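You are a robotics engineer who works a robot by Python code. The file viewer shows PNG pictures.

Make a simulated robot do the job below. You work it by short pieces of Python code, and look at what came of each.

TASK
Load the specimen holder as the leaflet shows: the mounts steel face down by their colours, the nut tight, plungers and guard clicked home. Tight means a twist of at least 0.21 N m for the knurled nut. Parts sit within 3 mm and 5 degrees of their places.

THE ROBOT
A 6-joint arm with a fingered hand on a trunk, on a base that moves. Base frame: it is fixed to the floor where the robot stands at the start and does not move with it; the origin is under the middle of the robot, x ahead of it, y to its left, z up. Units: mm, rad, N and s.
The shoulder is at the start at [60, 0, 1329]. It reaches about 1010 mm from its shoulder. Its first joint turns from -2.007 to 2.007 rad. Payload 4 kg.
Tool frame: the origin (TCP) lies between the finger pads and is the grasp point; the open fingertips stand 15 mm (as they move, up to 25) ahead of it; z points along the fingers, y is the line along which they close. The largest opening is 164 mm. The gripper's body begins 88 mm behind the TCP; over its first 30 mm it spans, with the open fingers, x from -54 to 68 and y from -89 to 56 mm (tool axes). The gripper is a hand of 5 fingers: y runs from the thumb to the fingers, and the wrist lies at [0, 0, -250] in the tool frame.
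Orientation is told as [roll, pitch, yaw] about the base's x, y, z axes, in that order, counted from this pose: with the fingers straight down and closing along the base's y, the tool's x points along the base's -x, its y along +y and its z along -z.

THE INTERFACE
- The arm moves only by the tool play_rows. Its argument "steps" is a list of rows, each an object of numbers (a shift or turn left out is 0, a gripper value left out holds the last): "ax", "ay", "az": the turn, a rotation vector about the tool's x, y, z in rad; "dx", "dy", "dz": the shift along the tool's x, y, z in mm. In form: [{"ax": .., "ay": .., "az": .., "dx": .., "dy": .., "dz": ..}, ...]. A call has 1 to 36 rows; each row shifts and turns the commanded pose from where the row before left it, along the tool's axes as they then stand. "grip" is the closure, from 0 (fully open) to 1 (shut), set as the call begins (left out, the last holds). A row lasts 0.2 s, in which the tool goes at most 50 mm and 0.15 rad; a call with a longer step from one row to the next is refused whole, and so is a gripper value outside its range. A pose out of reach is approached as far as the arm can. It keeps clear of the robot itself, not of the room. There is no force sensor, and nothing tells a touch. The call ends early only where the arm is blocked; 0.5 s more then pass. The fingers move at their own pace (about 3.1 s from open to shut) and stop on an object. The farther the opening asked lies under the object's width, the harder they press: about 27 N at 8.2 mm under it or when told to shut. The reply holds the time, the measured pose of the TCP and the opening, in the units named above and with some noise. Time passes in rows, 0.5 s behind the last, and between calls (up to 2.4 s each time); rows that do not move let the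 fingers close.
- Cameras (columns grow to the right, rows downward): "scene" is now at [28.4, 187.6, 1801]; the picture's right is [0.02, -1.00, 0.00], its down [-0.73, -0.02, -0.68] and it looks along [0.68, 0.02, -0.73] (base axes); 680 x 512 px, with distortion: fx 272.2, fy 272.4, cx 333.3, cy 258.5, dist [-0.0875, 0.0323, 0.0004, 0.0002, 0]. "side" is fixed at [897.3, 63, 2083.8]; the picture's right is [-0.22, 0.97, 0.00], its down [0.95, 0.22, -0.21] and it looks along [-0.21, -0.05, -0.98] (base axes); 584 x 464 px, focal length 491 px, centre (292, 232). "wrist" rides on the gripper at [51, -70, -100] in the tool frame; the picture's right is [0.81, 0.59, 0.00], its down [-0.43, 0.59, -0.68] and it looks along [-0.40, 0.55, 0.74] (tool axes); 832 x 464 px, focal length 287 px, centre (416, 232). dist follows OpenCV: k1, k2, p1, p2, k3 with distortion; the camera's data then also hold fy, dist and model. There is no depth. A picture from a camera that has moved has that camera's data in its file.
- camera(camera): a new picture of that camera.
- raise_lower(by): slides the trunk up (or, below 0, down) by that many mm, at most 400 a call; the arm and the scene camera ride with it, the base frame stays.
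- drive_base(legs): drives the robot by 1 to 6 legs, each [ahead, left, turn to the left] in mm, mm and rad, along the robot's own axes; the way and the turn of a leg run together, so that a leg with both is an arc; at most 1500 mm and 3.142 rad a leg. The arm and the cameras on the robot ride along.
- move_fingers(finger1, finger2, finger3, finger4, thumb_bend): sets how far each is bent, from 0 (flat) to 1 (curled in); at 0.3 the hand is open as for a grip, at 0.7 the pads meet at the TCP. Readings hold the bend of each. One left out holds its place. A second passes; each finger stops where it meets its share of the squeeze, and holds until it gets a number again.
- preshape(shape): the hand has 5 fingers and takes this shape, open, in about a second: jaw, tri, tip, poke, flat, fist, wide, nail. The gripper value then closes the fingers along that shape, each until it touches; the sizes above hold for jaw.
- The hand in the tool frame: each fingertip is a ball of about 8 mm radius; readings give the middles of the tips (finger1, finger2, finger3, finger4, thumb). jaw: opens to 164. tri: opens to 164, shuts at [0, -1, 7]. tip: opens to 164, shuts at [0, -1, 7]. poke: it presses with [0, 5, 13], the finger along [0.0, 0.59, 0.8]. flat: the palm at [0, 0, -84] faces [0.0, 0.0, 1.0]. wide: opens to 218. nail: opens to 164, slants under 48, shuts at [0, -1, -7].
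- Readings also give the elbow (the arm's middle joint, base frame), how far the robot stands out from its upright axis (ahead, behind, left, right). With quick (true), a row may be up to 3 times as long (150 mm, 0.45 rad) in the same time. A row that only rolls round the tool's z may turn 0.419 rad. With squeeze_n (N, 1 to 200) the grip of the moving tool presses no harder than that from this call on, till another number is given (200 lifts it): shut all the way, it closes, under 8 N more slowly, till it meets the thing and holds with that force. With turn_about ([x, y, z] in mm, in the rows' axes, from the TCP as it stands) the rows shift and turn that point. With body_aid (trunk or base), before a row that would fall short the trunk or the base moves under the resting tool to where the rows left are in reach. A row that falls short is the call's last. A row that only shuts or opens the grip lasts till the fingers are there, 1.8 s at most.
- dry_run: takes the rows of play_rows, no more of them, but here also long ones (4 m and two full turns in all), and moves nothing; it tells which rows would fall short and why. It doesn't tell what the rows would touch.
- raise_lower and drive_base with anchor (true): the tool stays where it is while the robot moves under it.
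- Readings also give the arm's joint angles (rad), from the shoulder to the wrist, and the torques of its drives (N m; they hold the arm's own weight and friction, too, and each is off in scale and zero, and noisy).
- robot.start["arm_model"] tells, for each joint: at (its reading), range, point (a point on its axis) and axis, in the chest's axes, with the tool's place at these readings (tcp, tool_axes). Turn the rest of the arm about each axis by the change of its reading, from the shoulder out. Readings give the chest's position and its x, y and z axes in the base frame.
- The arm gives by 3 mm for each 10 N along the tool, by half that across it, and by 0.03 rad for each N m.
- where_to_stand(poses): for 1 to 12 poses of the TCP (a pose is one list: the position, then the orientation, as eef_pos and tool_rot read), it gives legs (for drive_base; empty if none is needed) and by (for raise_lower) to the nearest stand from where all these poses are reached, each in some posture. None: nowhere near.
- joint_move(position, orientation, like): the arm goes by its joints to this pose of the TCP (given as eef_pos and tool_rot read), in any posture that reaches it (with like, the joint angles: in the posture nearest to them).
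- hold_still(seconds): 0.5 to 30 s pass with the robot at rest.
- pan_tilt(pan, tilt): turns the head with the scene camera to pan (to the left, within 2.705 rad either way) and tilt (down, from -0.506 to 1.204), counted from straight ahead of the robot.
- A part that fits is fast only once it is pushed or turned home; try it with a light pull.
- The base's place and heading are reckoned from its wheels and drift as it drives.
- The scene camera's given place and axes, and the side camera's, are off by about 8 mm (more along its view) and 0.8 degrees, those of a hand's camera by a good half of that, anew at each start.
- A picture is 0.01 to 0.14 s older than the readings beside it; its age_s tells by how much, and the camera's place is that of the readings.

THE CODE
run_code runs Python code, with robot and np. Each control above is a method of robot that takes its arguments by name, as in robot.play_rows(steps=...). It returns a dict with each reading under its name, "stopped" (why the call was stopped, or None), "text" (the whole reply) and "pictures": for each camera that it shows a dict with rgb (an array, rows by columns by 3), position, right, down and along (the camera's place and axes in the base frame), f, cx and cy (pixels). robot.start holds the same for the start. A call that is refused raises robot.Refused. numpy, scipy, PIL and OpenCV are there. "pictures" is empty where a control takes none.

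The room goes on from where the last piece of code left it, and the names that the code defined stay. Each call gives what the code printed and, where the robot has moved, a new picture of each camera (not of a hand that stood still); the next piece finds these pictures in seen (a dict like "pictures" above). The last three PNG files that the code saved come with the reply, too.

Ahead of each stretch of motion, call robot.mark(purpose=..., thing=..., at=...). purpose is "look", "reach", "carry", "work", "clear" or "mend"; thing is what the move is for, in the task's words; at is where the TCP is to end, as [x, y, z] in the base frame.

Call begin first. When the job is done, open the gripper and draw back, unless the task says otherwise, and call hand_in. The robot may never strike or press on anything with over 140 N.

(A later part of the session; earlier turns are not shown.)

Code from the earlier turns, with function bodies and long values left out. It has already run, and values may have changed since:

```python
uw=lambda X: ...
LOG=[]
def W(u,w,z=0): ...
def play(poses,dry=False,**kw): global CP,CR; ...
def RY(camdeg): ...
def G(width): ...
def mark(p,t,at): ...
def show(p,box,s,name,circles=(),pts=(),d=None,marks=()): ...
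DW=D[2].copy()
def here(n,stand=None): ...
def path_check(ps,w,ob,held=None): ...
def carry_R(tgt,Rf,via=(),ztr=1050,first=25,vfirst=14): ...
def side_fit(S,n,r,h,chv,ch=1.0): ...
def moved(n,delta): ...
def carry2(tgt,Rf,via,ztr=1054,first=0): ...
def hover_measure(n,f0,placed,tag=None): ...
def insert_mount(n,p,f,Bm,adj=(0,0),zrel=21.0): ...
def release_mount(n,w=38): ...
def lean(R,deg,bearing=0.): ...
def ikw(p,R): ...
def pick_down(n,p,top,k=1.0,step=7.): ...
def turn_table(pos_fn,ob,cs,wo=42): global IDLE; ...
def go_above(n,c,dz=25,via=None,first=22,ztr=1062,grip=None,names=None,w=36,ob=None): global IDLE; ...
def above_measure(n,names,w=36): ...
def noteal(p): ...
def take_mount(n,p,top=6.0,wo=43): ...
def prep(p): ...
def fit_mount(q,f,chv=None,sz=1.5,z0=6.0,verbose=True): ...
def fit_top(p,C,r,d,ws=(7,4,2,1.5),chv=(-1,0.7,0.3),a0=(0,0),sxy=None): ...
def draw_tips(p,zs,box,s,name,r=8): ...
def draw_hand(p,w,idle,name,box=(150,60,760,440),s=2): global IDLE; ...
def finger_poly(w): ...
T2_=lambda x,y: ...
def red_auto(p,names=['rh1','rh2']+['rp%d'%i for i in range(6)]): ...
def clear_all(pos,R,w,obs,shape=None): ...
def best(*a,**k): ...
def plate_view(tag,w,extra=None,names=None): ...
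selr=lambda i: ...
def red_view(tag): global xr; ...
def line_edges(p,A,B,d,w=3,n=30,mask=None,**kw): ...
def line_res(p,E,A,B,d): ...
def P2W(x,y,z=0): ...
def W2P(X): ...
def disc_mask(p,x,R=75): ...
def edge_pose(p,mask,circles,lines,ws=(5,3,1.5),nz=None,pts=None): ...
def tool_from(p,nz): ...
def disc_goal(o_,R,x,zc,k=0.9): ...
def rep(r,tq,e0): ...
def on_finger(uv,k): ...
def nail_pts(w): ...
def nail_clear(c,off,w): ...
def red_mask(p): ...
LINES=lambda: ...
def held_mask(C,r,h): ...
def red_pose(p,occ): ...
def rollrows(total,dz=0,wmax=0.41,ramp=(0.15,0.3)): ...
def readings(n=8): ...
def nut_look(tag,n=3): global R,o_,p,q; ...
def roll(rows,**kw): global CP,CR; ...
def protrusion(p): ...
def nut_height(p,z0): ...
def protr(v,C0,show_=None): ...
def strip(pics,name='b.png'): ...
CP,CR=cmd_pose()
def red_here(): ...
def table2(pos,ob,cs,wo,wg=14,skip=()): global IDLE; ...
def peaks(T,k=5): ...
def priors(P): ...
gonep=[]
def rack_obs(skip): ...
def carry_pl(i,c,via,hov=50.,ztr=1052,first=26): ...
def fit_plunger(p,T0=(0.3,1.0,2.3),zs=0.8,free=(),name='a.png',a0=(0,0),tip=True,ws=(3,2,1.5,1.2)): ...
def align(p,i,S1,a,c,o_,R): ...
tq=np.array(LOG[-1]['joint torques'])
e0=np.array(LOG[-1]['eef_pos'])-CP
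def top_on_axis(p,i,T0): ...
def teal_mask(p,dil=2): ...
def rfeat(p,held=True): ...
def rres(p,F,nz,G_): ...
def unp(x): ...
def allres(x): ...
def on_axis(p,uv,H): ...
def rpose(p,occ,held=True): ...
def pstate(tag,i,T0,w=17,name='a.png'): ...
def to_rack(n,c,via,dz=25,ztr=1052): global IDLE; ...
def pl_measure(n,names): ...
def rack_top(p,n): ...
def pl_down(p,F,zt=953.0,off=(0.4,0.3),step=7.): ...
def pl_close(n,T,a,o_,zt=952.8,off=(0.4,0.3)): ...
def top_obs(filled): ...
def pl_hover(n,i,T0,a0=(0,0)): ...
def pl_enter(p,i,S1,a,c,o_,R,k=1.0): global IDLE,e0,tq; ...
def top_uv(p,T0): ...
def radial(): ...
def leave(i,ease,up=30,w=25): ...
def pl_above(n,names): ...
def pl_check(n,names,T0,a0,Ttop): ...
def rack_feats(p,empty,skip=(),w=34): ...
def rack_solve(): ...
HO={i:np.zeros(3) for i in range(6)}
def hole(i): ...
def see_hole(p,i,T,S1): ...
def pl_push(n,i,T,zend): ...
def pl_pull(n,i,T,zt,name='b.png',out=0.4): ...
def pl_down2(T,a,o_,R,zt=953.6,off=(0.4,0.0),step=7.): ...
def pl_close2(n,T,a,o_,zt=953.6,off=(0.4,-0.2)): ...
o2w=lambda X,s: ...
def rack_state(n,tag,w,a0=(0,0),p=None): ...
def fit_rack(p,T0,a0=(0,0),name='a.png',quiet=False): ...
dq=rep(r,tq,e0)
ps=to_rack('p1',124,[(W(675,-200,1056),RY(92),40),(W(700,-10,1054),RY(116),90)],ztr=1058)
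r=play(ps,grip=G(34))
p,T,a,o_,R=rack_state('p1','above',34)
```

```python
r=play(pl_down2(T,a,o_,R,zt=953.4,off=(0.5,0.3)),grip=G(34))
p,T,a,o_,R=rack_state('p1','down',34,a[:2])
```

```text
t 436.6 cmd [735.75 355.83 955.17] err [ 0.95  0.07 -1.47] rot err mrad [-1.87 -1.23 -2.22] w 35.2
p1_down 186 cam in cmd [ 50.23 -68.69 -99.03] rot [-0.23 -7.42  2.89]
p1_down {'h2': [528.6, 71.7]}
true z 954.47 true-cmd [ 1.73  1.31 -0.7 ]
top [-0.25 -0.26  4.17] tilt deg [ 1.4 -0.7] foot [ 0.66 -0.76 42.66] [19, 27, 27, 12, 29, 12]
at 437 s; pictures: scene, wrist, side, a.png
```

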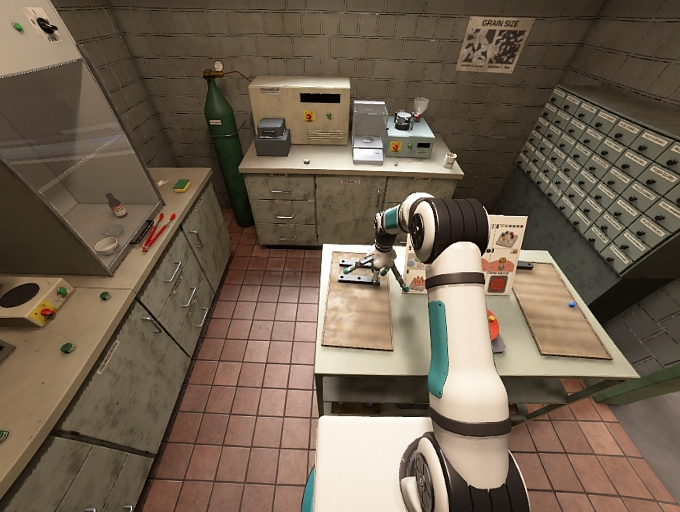

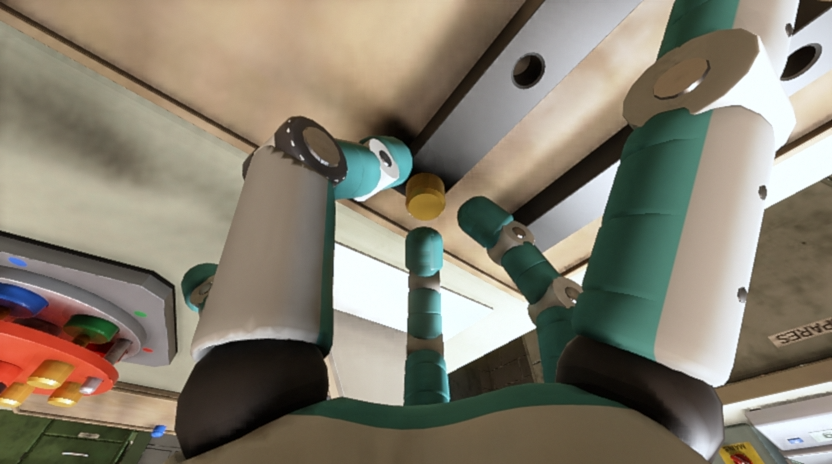

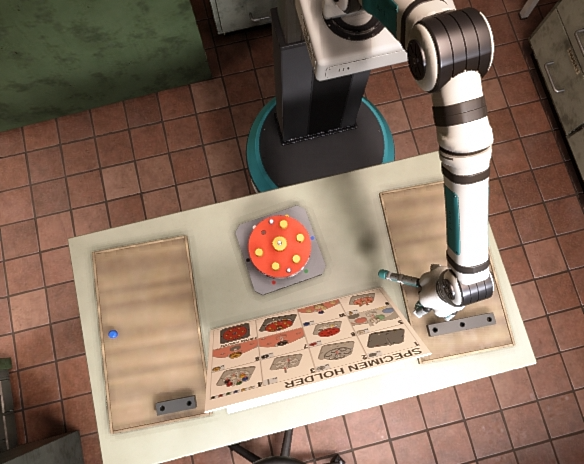

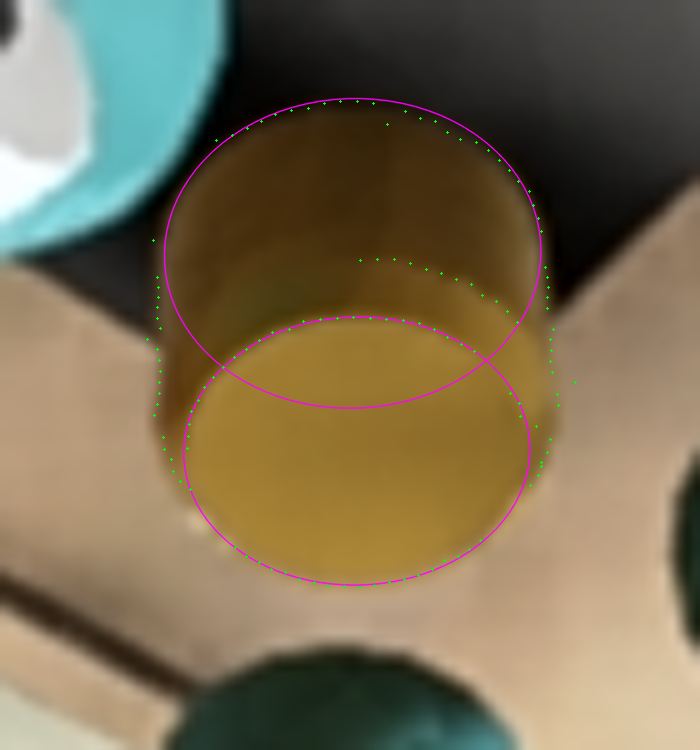

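```python
p,T,a,o_,R=pl_close2('p1',T,a,o_,zt=953.3,off=(0.2,0.0))
ps=carry_pl(3,180,[(W(690,-10,1054),RY(130),90),(W(590,-250,1062),RY(172),40)],ztr=1058,hov=51)
for IDLE in (0,0.28): path_check(ps,16,{k:v for k,v in rack_obs(['p1']).items() if k!='rack1'},held=(5,42))
IDLE=0;print(np.array([uw(p_[0]) for p_ in ps]).round(0).tolist())
```

```text
t 438.9 cmd [735.23 355.79 954.52] err [ 2.17  0.51 -1.82] rot err mrad [-1.87 -1.23 -2.22] w 16.3
[[92.6, -30.7, 4.8], [7.7, 11.7, 6.1], [-8.4, 10.3, 5.9], [-94.2, -31.3, 2.5], [0.0, -14.8, 5.3]]
p1_grip 187 cam in cmd [ 50.52 -67.42 -99.18] rot [-1.65 -6.75  2.37]
p1_grip {'h2': [530.9, 73.7], 'h6': [802.8, 64.8]}
true z 951.8 true-cmd [ 2.18  1.17 -2.72]
top [-0.02 -0.97  1.5 ] tilt deg [1.2 1.9] foot [ 0.81  0.32 39.97] [11, 20, 16, 12, 19, 11]
18 rows; least clearances [('disc', (9.5, 18)), ('nut', (15.0, 18)), ('stud', (19.5, 18)), ('hA', (20.5, 18)), ('q2', (30.6, 18)), ('q4', (30.9, 18))]
18 rows; least clearances [('disc', (9.5, 18)), ('nut', (15.0, 18)), ('stud', (19.5, 18)), ('hA', (20.5, 18)), ('leaf', (23.1, 1)), ('q2', (30.6, 18))]
[[817.0, -15.0, 959.0], [817.0, -15.0, 969.0], [817.0, -15.0, 981.0], [817.0, -15.0, 996.0], [795.0, -14.0, 1022.0], [751.0, -12.0, 1035.0], [709.0, -23.0, 1047.0], [677.0, -53.0, 1054.0], [656.0, -92.0, 1057.0], [639.0, -133.0, 1058.0], [621.0, -175.0, 1059.0], [604.0, -216.0, 1061.0], [591.0, -259.0, 1062.0], [586.0, -304.0, 1064.0], [584.0, -342.0, 1062.0], [584.0, -349.0, 1037.0], [584.0, -349.0, 1020.0], [584.0, -349.0, 1015.0]]
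at 439 s; pictures: scene, wrist, side, a.png
```

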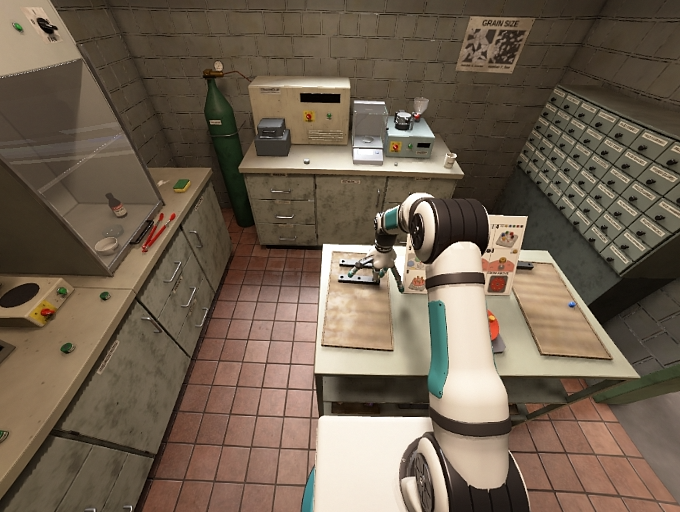

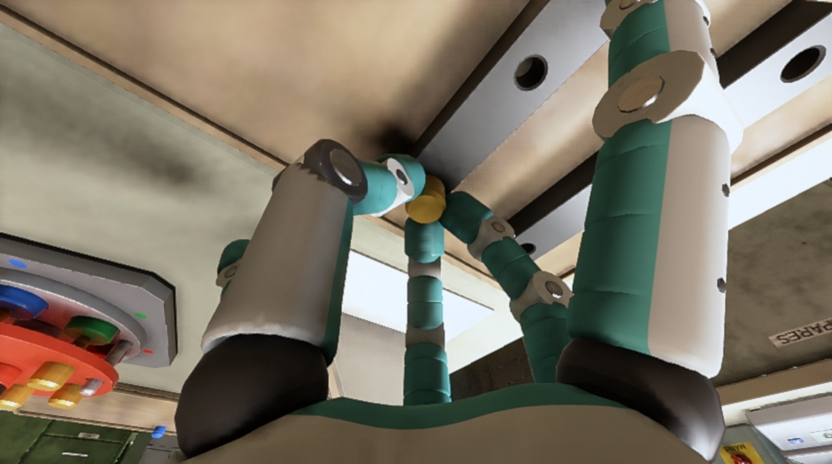

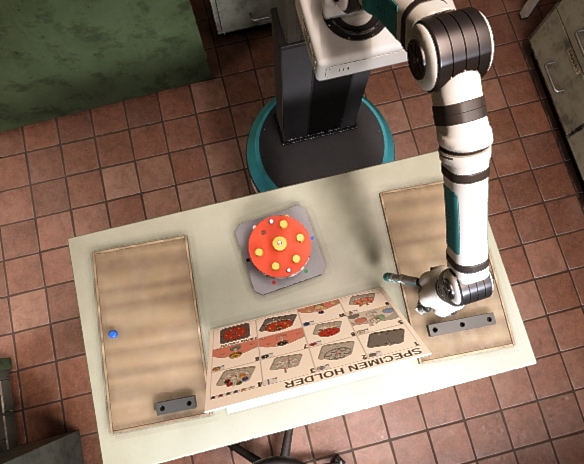

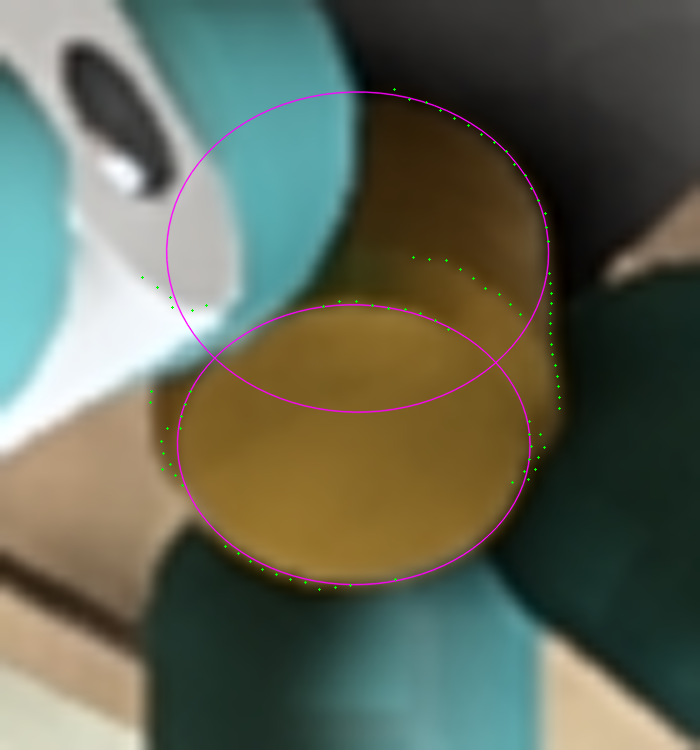

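```python
mark('carry','plunger',hole(3)+[0,0,17])
r=play(ps);gonep.append('p1')
p,T,S1,a,o_,R=pl_hover('p1',3,(-0.3,1.2,2.7))
g=see_hole(p,3,T,S1)
```

```text
t 443.4 cmd [ 678.21  -47.43 1014.87] err [ 2.29  1.93 -1.77] rot err mrad [-0.46 -0.89 -0.61] w 16.6
[0.27, 0.67, 0.68, 0.27, 0.65] [[88.6, -29.4, 4.8], [9.3, 11.1, 5.9], [-7.0, 11.7, 5.7], [-88.9, -28.7, 5.9], [-0.1, -15.1, 4.5]] [1.08, -19.48, 0.57, -8.08, -0.06, 0.1, 0.02]
p1_hover 188 cam in cmd [ 48.36 -68.02 -98.83] rot [ 0.29 -2.78  0.07]
dots 2 holes [] edges [10, 1, 57, 1] res [[0.0, -0.1], [-0.1, -0.2]]
top [-0.34  0.38  2.57] tip [-0.39  0.8  40.27] tilt deg [-0.1  0.6] {} [71, 19, 16, 13, 13] e 0.13
true-cmd [ 1.41  2.79 -2.83] hole in tool [ 0.11 -3.05 48.18] uv [421.42 156.62]
hole offset [0.42 0.24] r 6.04 23 0.12
at 443 s; pictures: scene, wrist, side, a.png, b.png, c.png
```

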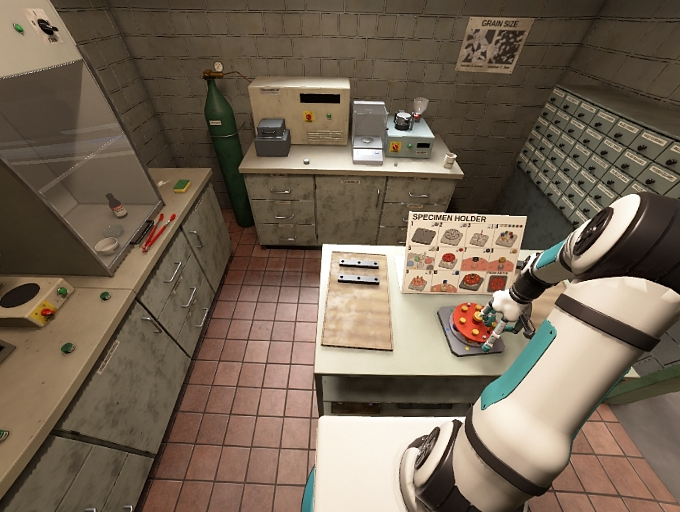

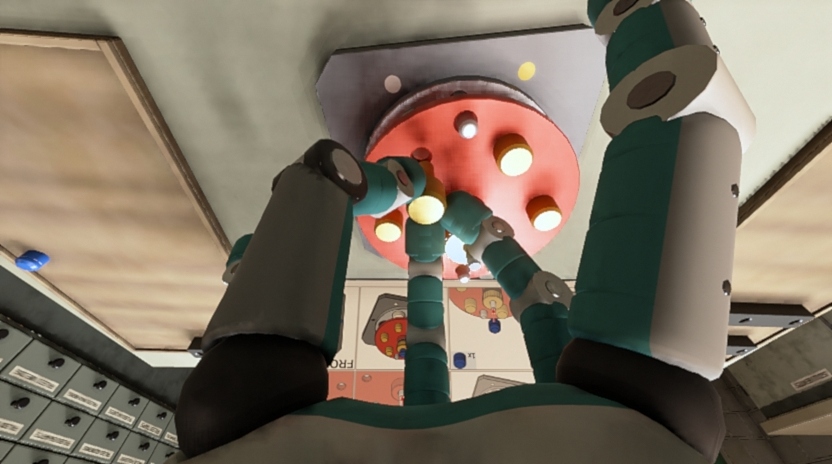

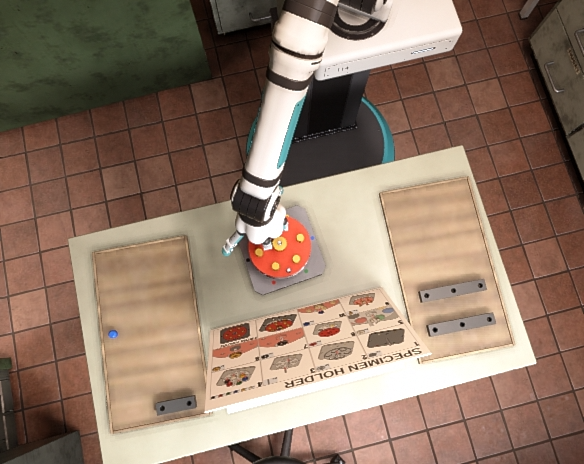

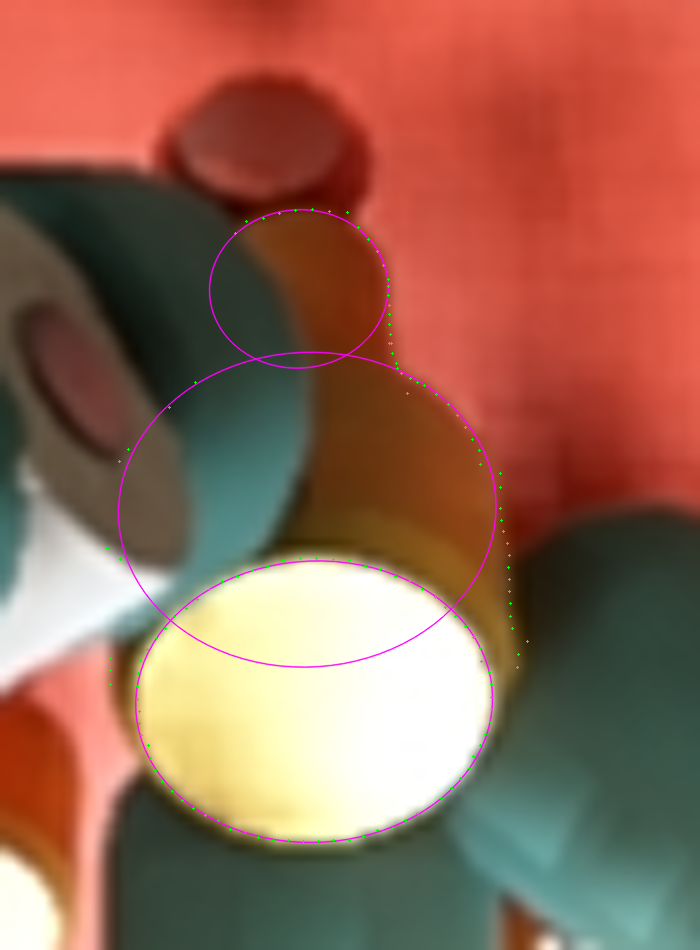

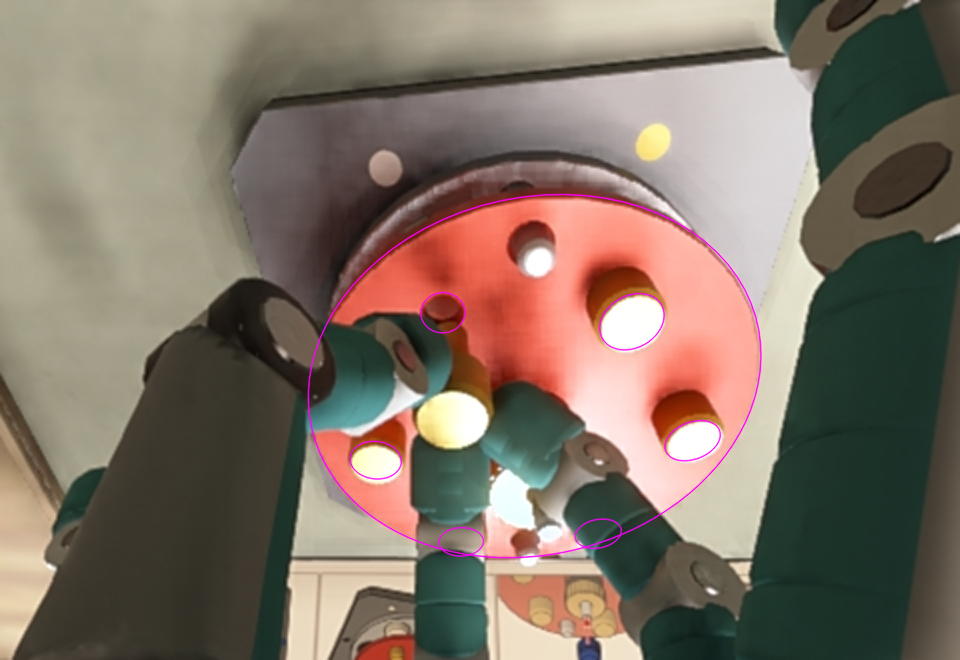

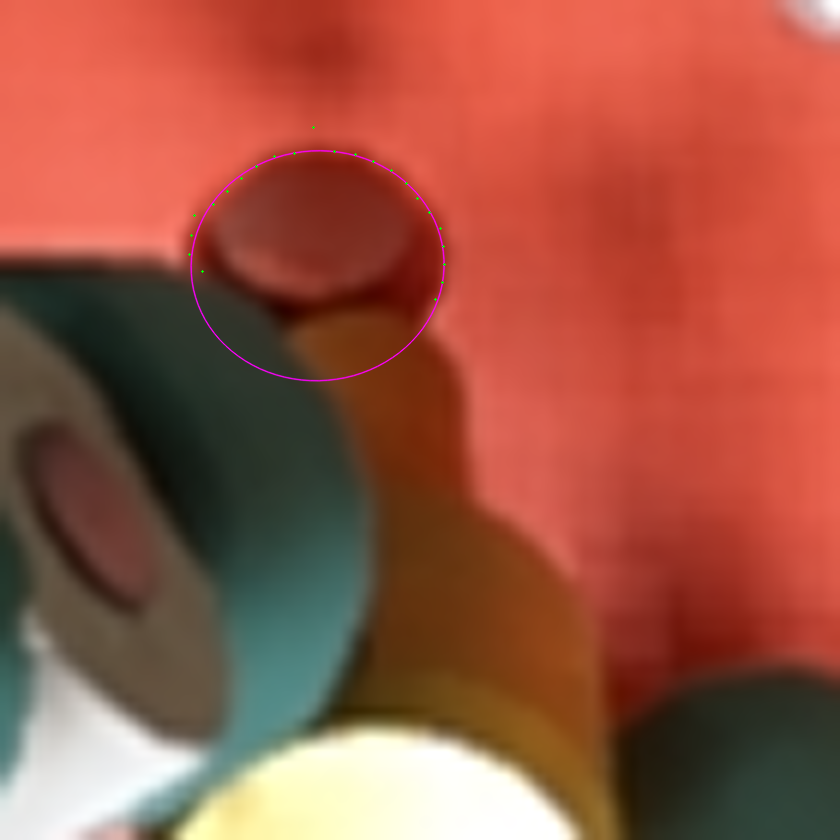

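```python
HO[3]=0.5*(g[0]-hole(3))
err=o_-CP;e2=0.65*err+0.35*np.array([0.4,0.8,-2.0])
ps=pl_enter(p,3,S1,a,180,CP+e2,R)
r=play(ps);rep(r,tq,e0);print(r['bend'])
p,T2,o_,R=pstate('p1_in',3,T)
```

```text
shift [-1.3  -2.13 -8.18] [ 0.01  0.   -0.  ]
{'leaf': 161.9, 'stud': 15.4, 'nut': 2.8, 'disc': -0.4, 'hA': 11.6, 'hB': 59.8, 'q1': 32.6, 'q4': 7.8, 'q0': 54.9, 'q2': 6.4, 'q5': 32.4}
{'leaf': 161.1, 'stud': 15.4, 'nut': 2.8, 'disc': -0.4, 'hA': 11.6, 'hB': 59.8, 'q1': 32.6, 'q4': 7.8, 'q0': 54.9, 'q2': 6.4, 'q5': 32.4}
t 444.9 cmd [676.91 -49.57 994.68] err [0.89 0.77 5.02] rot err mrad [ 0.87 -1.65  1.39] w 17.0
torque [ 1.25  8.24  0.44  5.1  -0.02  0.27 -0.07] err change [-1.4  -1.17  6.78]
[0.27, 0.69, 0.69, 0.27, 0.66]
p1_in 189 cam in cmd [  49.99  -67.6  -107.47] rot [-2.73 -5.12  0.55]
dots 2 holes [] edges [12, 0, 56, 0] res [[0.1, -0.1], [-0.2, -0.1]]
true-cmd [0.94 2.23 5.95] TCP over disc 36.76 top on axis 36.25 [-0.13  0.23] in tool [-0.27  0.43  0.51] uv [426.7  213.59] 48 tips [[8.0, 10.4, 5.4], [-6.7, 8.8, 5.0]] [-0.1, -12.5, 2.9]
at 445 s; pictures: scene, wrist, side, a.png
```

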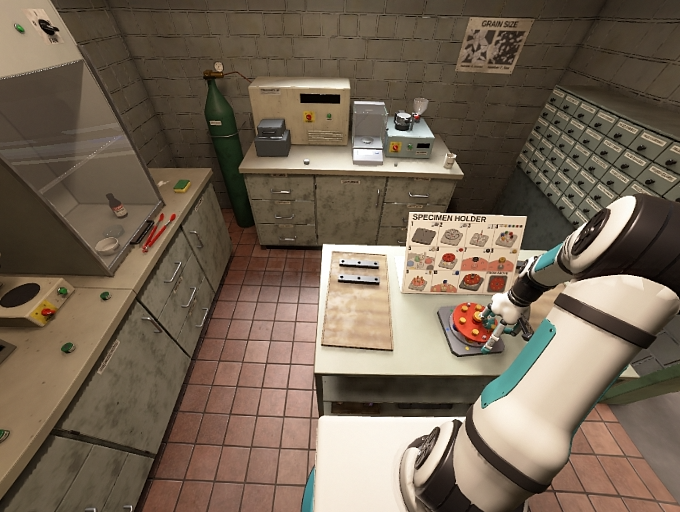

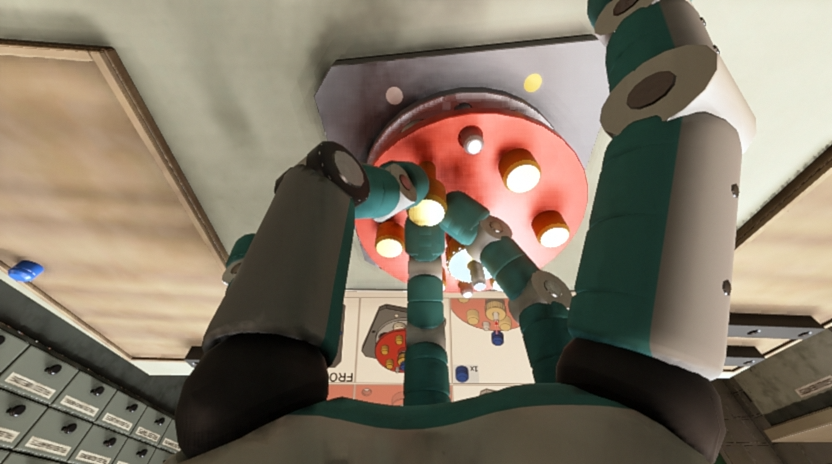

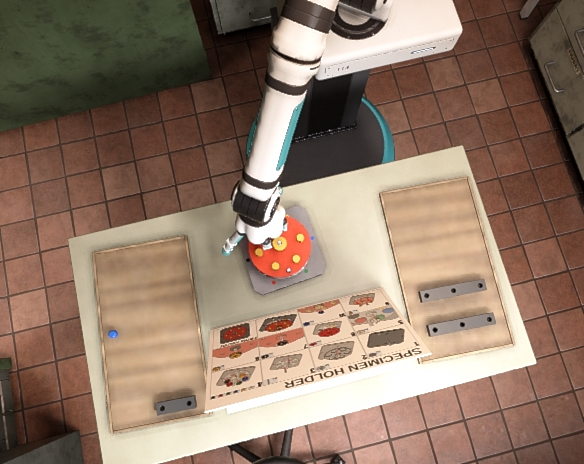

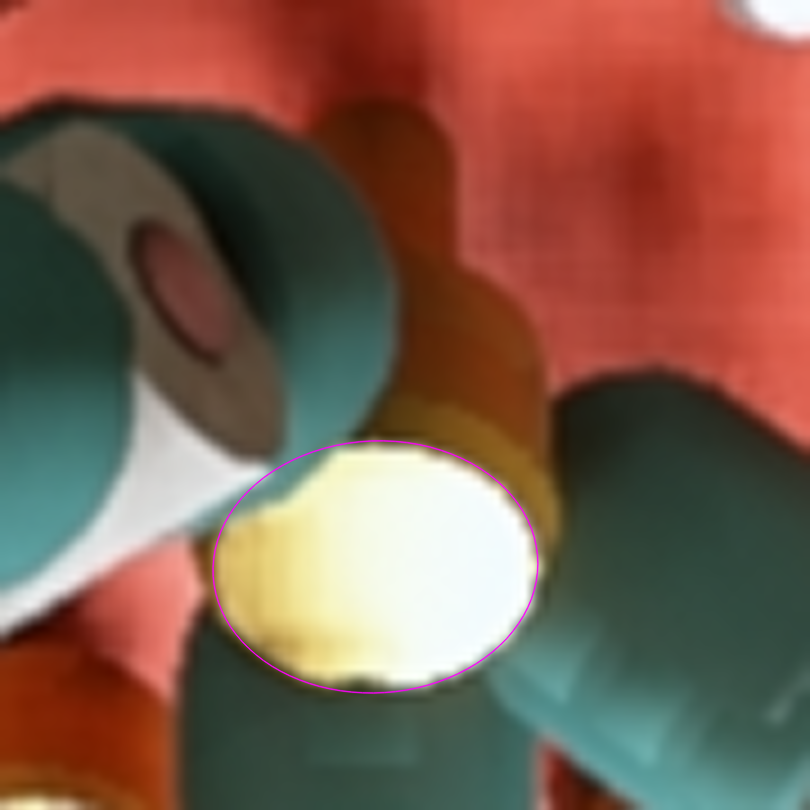

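```python
T2,S2,a2=fit_plunger(p,T0=(-0.3,0.5,0.7),zs=0.4,name='a.png')
print('hole in tool',R.T@(hole(3)-o_),'tip - hole (base)',o_+R@S2-hole(3))
show(p,(395,140,465,210),12,'b.png',[(hole(3),6.3),(hole(3),5.3)],d=DW+p['nz'])
```

```text
top [-0.65  1.09  1.32] tip [ 0.94  0.41 38.98] tilt deg [ 2.4 -1. ] {} [66, 17, 18, 16, 15] e 0.15
hole in tool [-0.53  0.56 36.76] tip - hole (base) [-1.39  0.52 -2.22]
at 445 s; pictures: a.png, b.png
```

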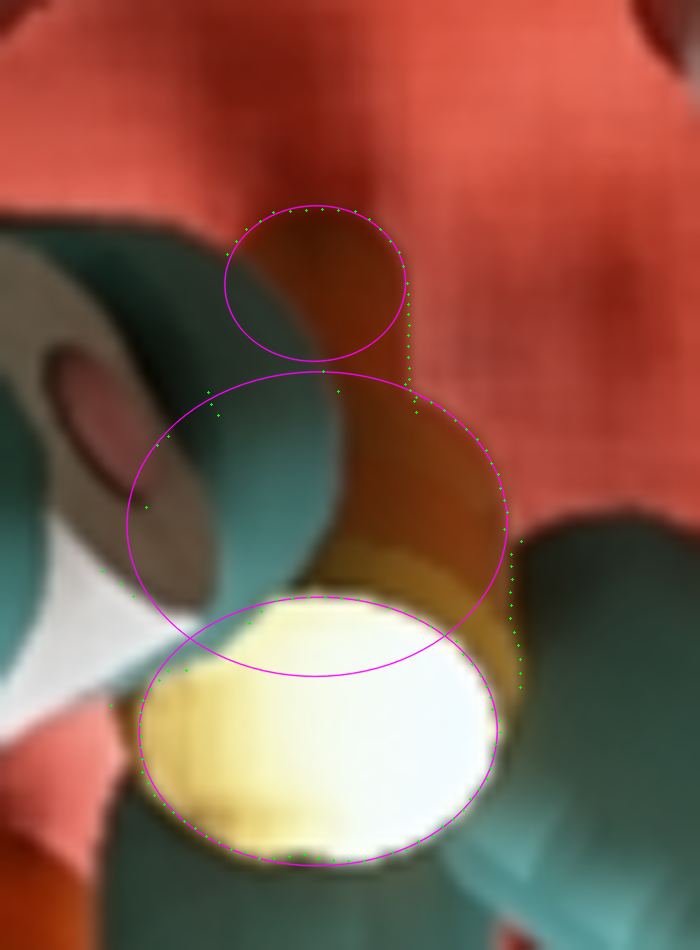

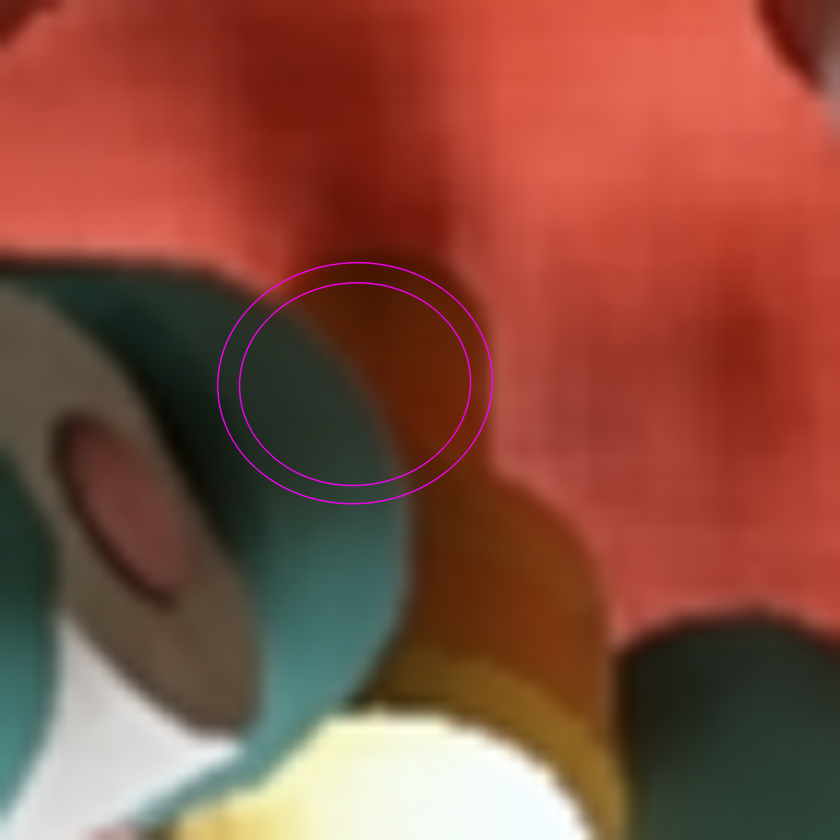

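```python
mark('mend','plunger',hole(3)+[0,0,17])
sft=-(R@np.array([1.7,-0.6,0]))
r=play([(CP+[0,0,5],CR),(CP+[0,0,9.5],CR),(CP+sft+[0,0,12],CR)]);rep(r,tq,e0)
p,T,S1,a,o_,R=pl_hover('p1b',3,(-0.4,0.6,1.3),(0.03,-0.01))
g=see_hole(p,3,T,S1);print('tip - hole',o_+R@S1-hole(3))
```

```text
t 445.8 cmd [ 678.7   -49.8  1006.68] err [-0.4   1.6  -2.48] rot err mrad [ 2.23  1.02 -0.61] w 16.1
torque [ 0.87  0.24  0.04 -0.12  0.01  0.07  0.  ] err change [-2.69 -0.33 -0.71]
[0.27, 0.69, 0.69, 0.27, 0.66] [[88.6, -29.4, 4.8], [8.0, 10.4, 5.4], [-6.7, 8.8, 5.0], [-88.9, -28.7, 5.9], [0.6, -12.6, 4.2]] [1.95, -19.24, 0.61, -8.2, -0.05, 0.17, 0.02]
p1b_hover 190 cam in cmd [ 50.52 -70.12 -98.75] rot [ 0.5  -0.32 -0.02]
dots 2 holes [] edges [7, 0, 56, 0] res [[0.1, -0.0], [-0.2, -0.1]]
top [-0.3   0.67  2.47] tip [-0.37  0.96 40.17] tilt deg [-0.1  0.4] {} [65, 17, 17, 14, 14] e 0.21
true-cmd [-0.25  1.47 -2.67] hole in tool [ 0.27  1.25 40.13] uv [426.32 169.15]
hole offset [-0.38 -0.57] r 6.28 15 0.37
tip - hole [ 0.43 -0.55 -0.04]
at 446 s; pictures: scene, wrist, side, a.png, b.png, c.png
```

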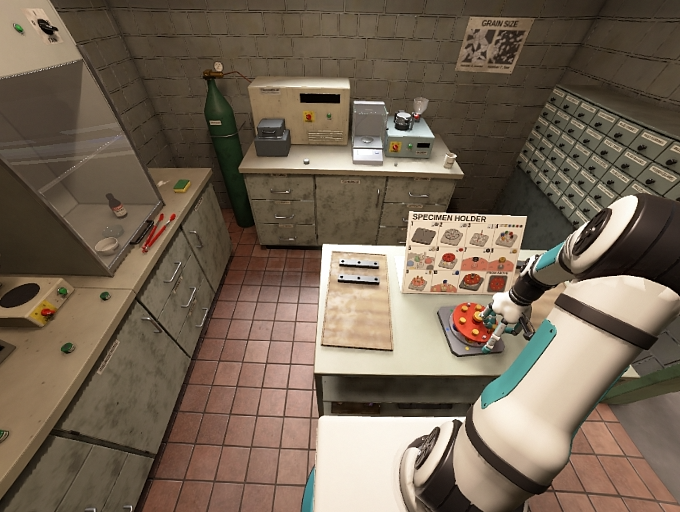

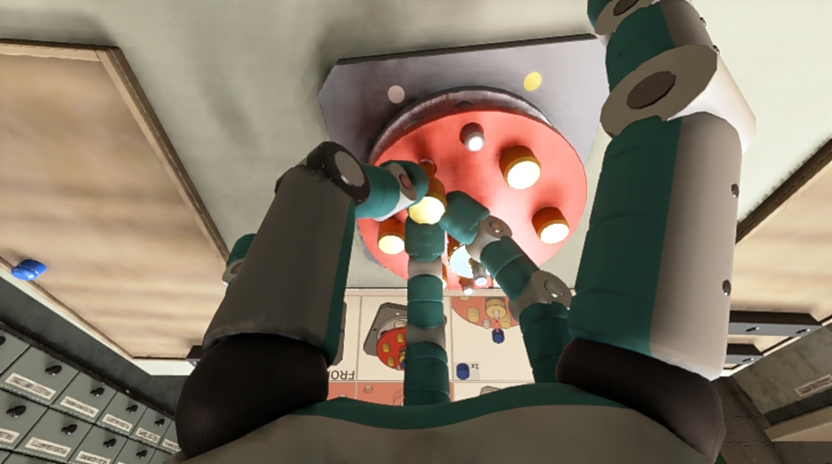

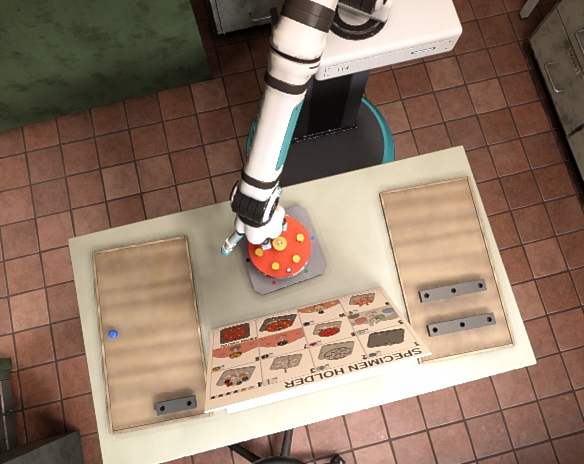

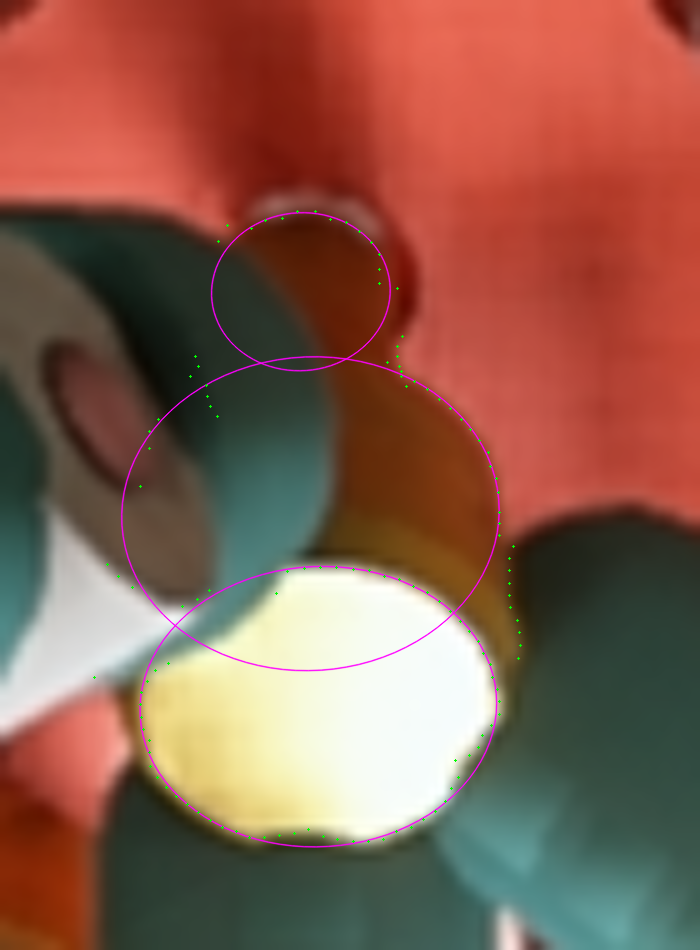

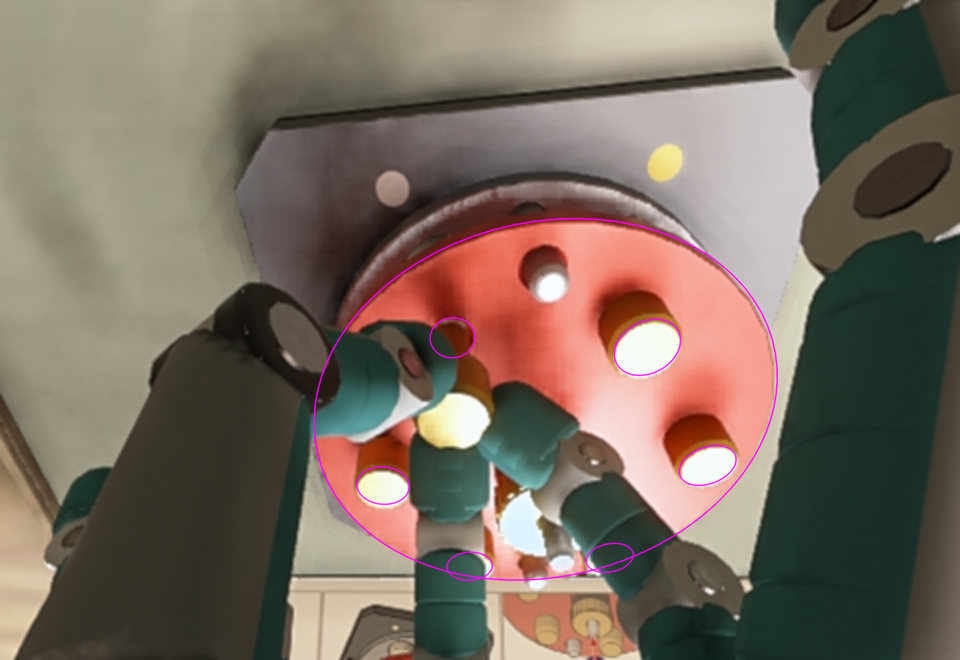

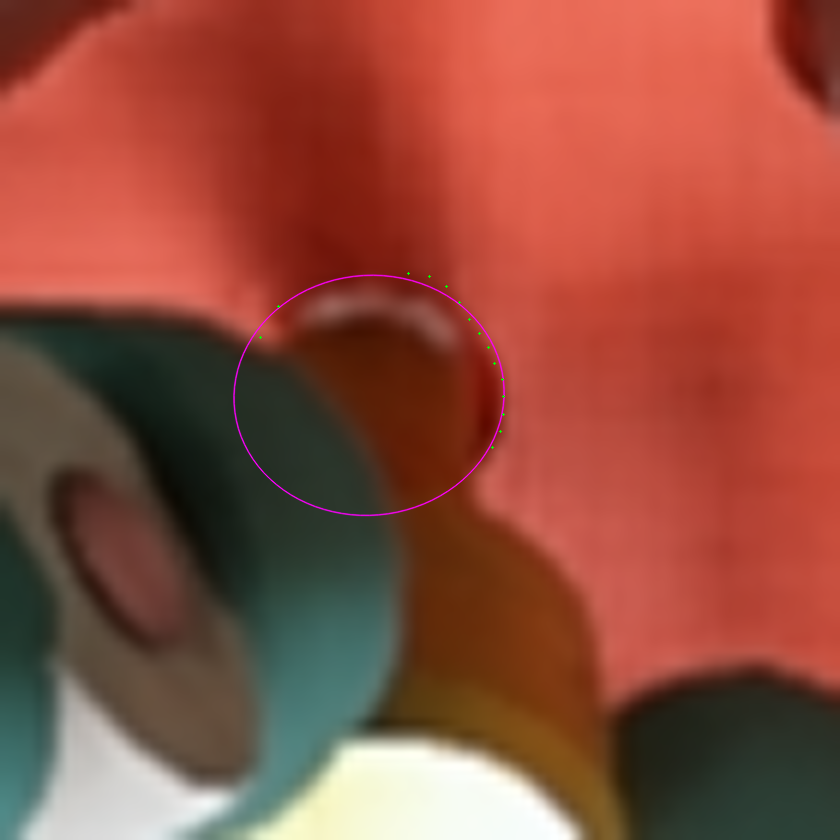

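```python
mark('carry','plunger',hole(3)+[0,0,17])
tq=np.array(LOG[-1]['joint torques']);e0=np.array(LOG[-1]['eef_pos'])-CP
P0=CP+[-0.5,0.3,0]
r=play([(P0+[0,0,-dz],CR) for dz in (1,2.5,4.5,7)]);rep(r,tq,e0)
p,T2,o_,R=pstate('p1_in2',3,T)
```

```text
t 447.0 cmd [678.2  -49.5  999.68] err [1.3  1.7  0.72] rot err mrad [1.78 0.13 0.39] w 15.6
torque [ 0.79  2.    0.06  2.28 -0.27  0.38 -0.07] err change [1.7 0.1 3.2]
p1_in2 191 cam in cmd [  49.33  -69.41 -101.07] rot [-4.44 -2.51 -1.39]
dots 2 holes [] edges [8, 0, 55, 0] res [[0.1, -0.0], [-0.2, -0.1]]
true-cmd [ 0.38  2.13 -0.73] TCP over disc 35.08 top on axis 33.48 [-0.12  0.21] in tool [0.37 0.13 1.6 ] uv [427.4  211.02] 43 tips [[7.0, 9.8, 5.2], [-5.7, 8.1, 3.5]] [-0.1, -11.5, 4.3]
at 447 s; pictures: scene, wrist, side, a.png
```

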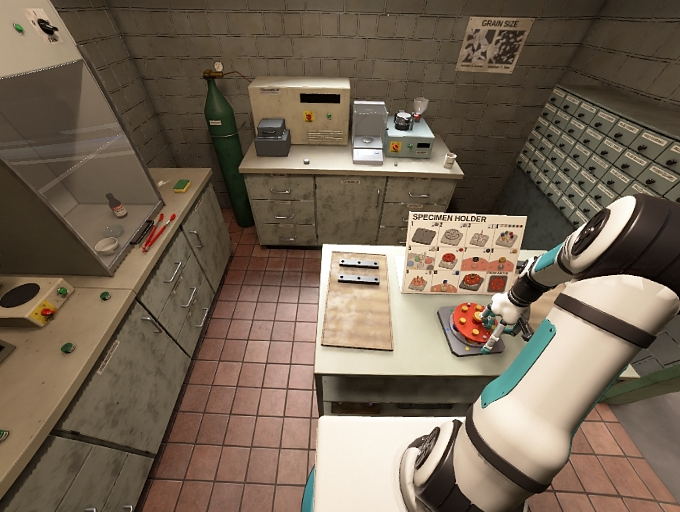

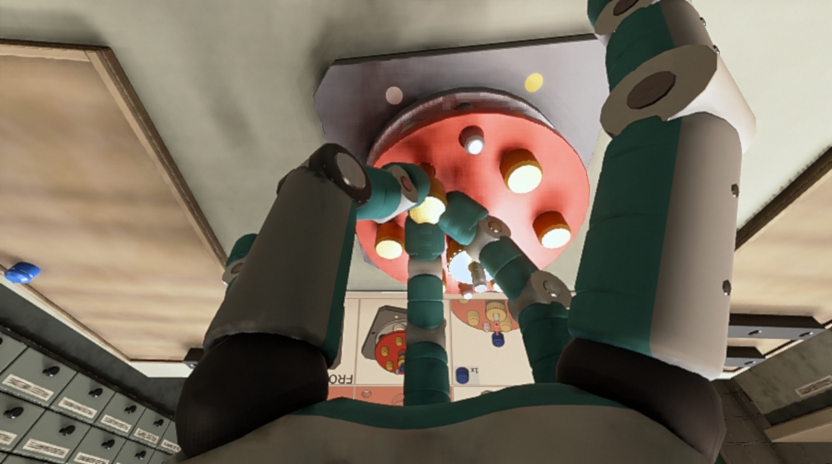

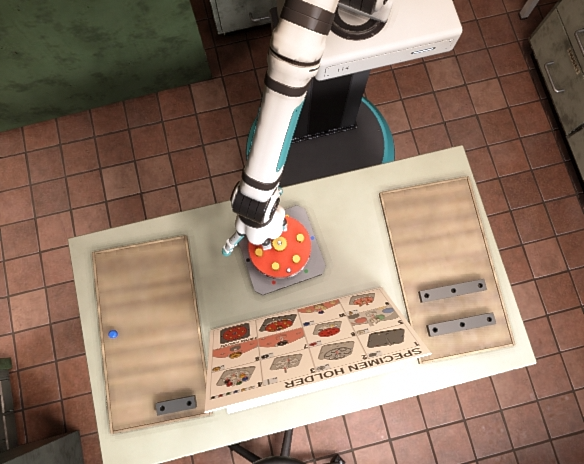

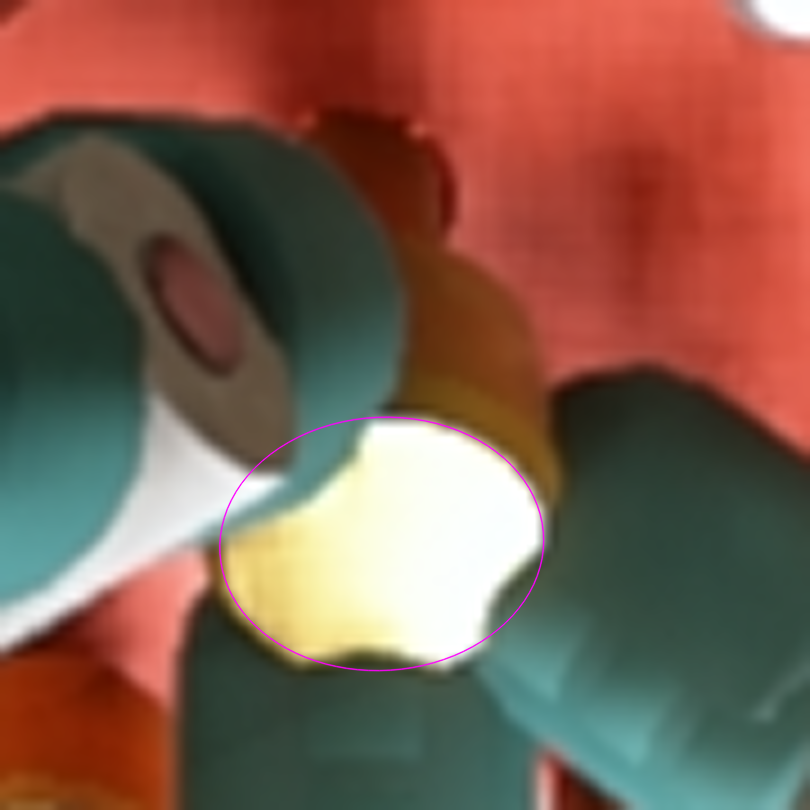

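```python
P0=CP+0.5*radial()
r=play([(P0+[0,0,-dz],CR) for dz in (1,3,6)]);rep(r,tq,e0)
p,T2,o_,R=pstate('p1_in3',3,T)
```

```text
t 447.9 cmd [678.69 -49.61 993.68] err [ 0.61  2.01 -0.18] rot err mrad [ 1.32 -0.76  0.39] w 15.6
torque [ 0.85  0.56  0.26  2.6  -0.35  0.5  -0.11] err change [1.01 0.4  2.3 ]
p1_in3 192 cam in cmd [  50.16  -70.17 -100.55] rot [-4.65 -2.57 -1.18]
dots 2 holes [] edges [9, 0, 54, 0] res [[0.1, -0.0], [-0.2, -0.1]]
true-cmd [ 0.18  2.08 -1.6 ] TCP over disc 28.21 top on axis 26.81 [-0.03  0.05] in tool [0.54 0.03 1.41] uv [427.6  210.98] 42 tips [[7.0, 9.8, 5.2], [-6.2, 8.7, 3.6]] [-0.1, -11.5, 4.3]
at 448 s; pictures: scene, wrist, side, a.png
```

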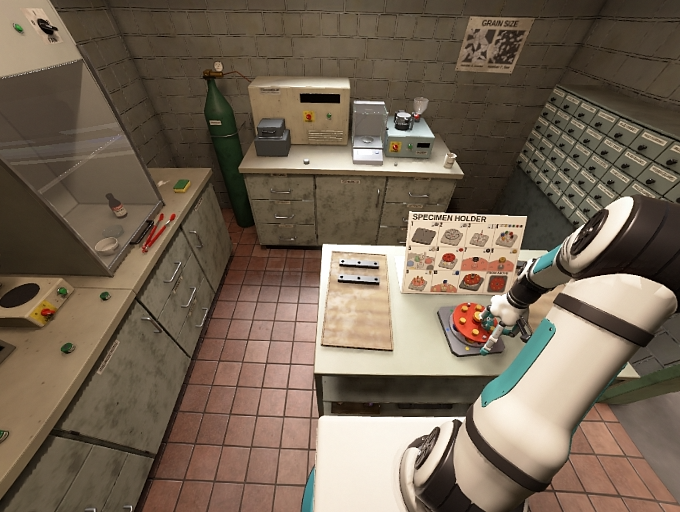

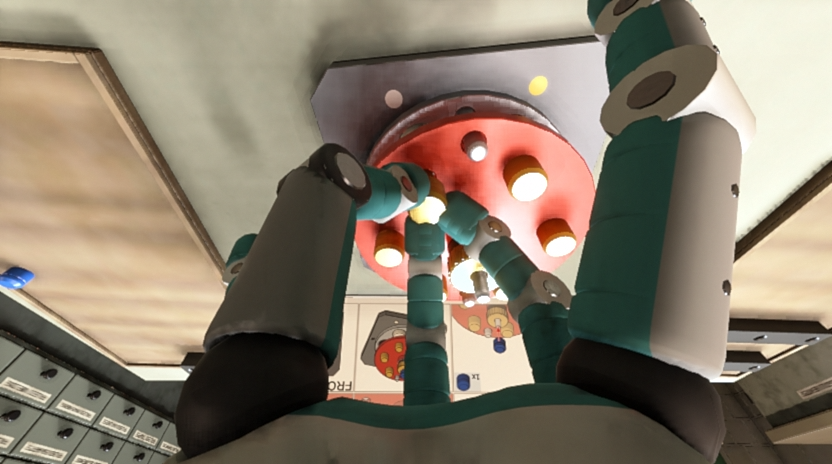

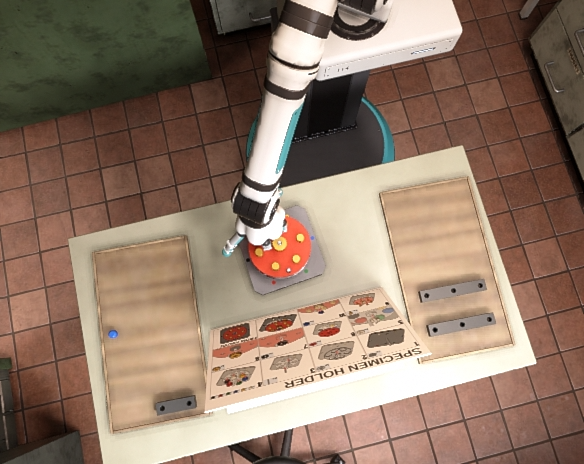

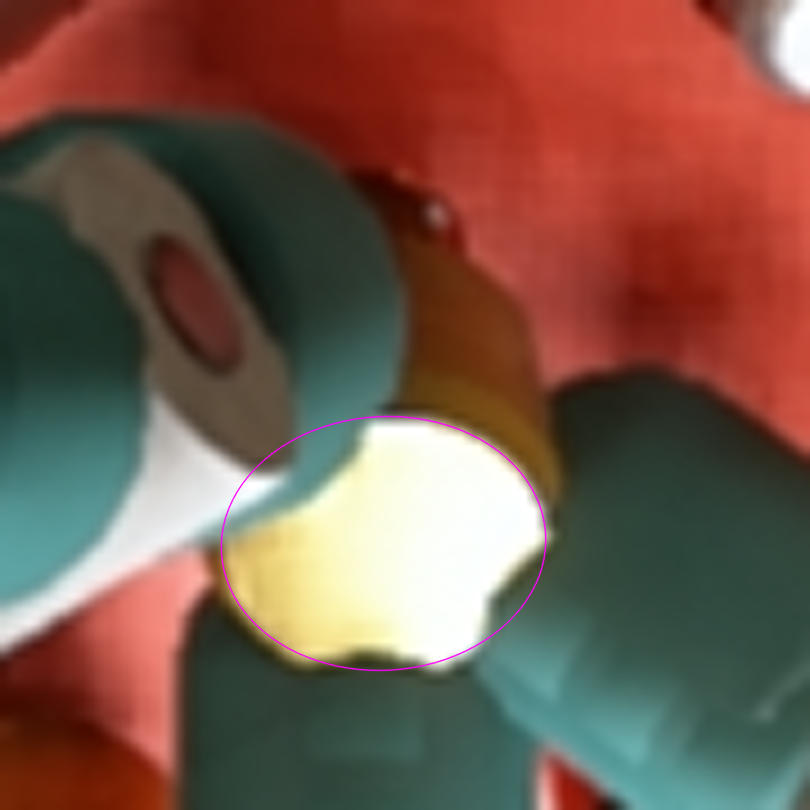

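```python
mark('work','plunger',hole(3)+[0,0,16])
P0=CP+0.6*radial()
r=play([(np.r_[P0[:2],z],CR) for z in (990,985,981,978,974.5,971.5)]);dq=rep(r,tq,e0)
p,T2,o_,R=pstate('p1_home',3,T);zt=o_[2]
if 6<dq[1]<15 and 978<zt<982: p,T2,o_,R=pl_pull('p1',3,T,zt+0.3,out=0.4)
```

```text
t 449.3 cmd [679.28 -49.73 971.5 ] err [0.22 1.53 5.9 ] rot err mrad [ 4.87 -4.81  2.38] w 16.0
torque [ 0.31  7.61 -0.26  5.89 -0.43  0.38 -0.02] err change [ 0.62 -0.07  8.38]
p1_home 193 cam in cmd [  50.11  -68.6  -107.65] rot [-6.42 -6.59 -1.68]
dots 2 holes [] edges [6, 0, 51, 0] res [[0.1, -0.0], [-0.1, -0.2]]
true-cmd [0.72 2.49 6.19] TCP over disc 13.82 top on axis 14.45 [ 0.23 -0.4 ] in tool [ 0.98 -1.04 -0.62] uv [427.2  211.87] 47 tips [[7.1, 8.5, 4.9], [-5.6, 7.8, 4.8]] [-0.1, -11.5, 4.3]
at 449 s; pictures: scene, wrist, side, a.png
```

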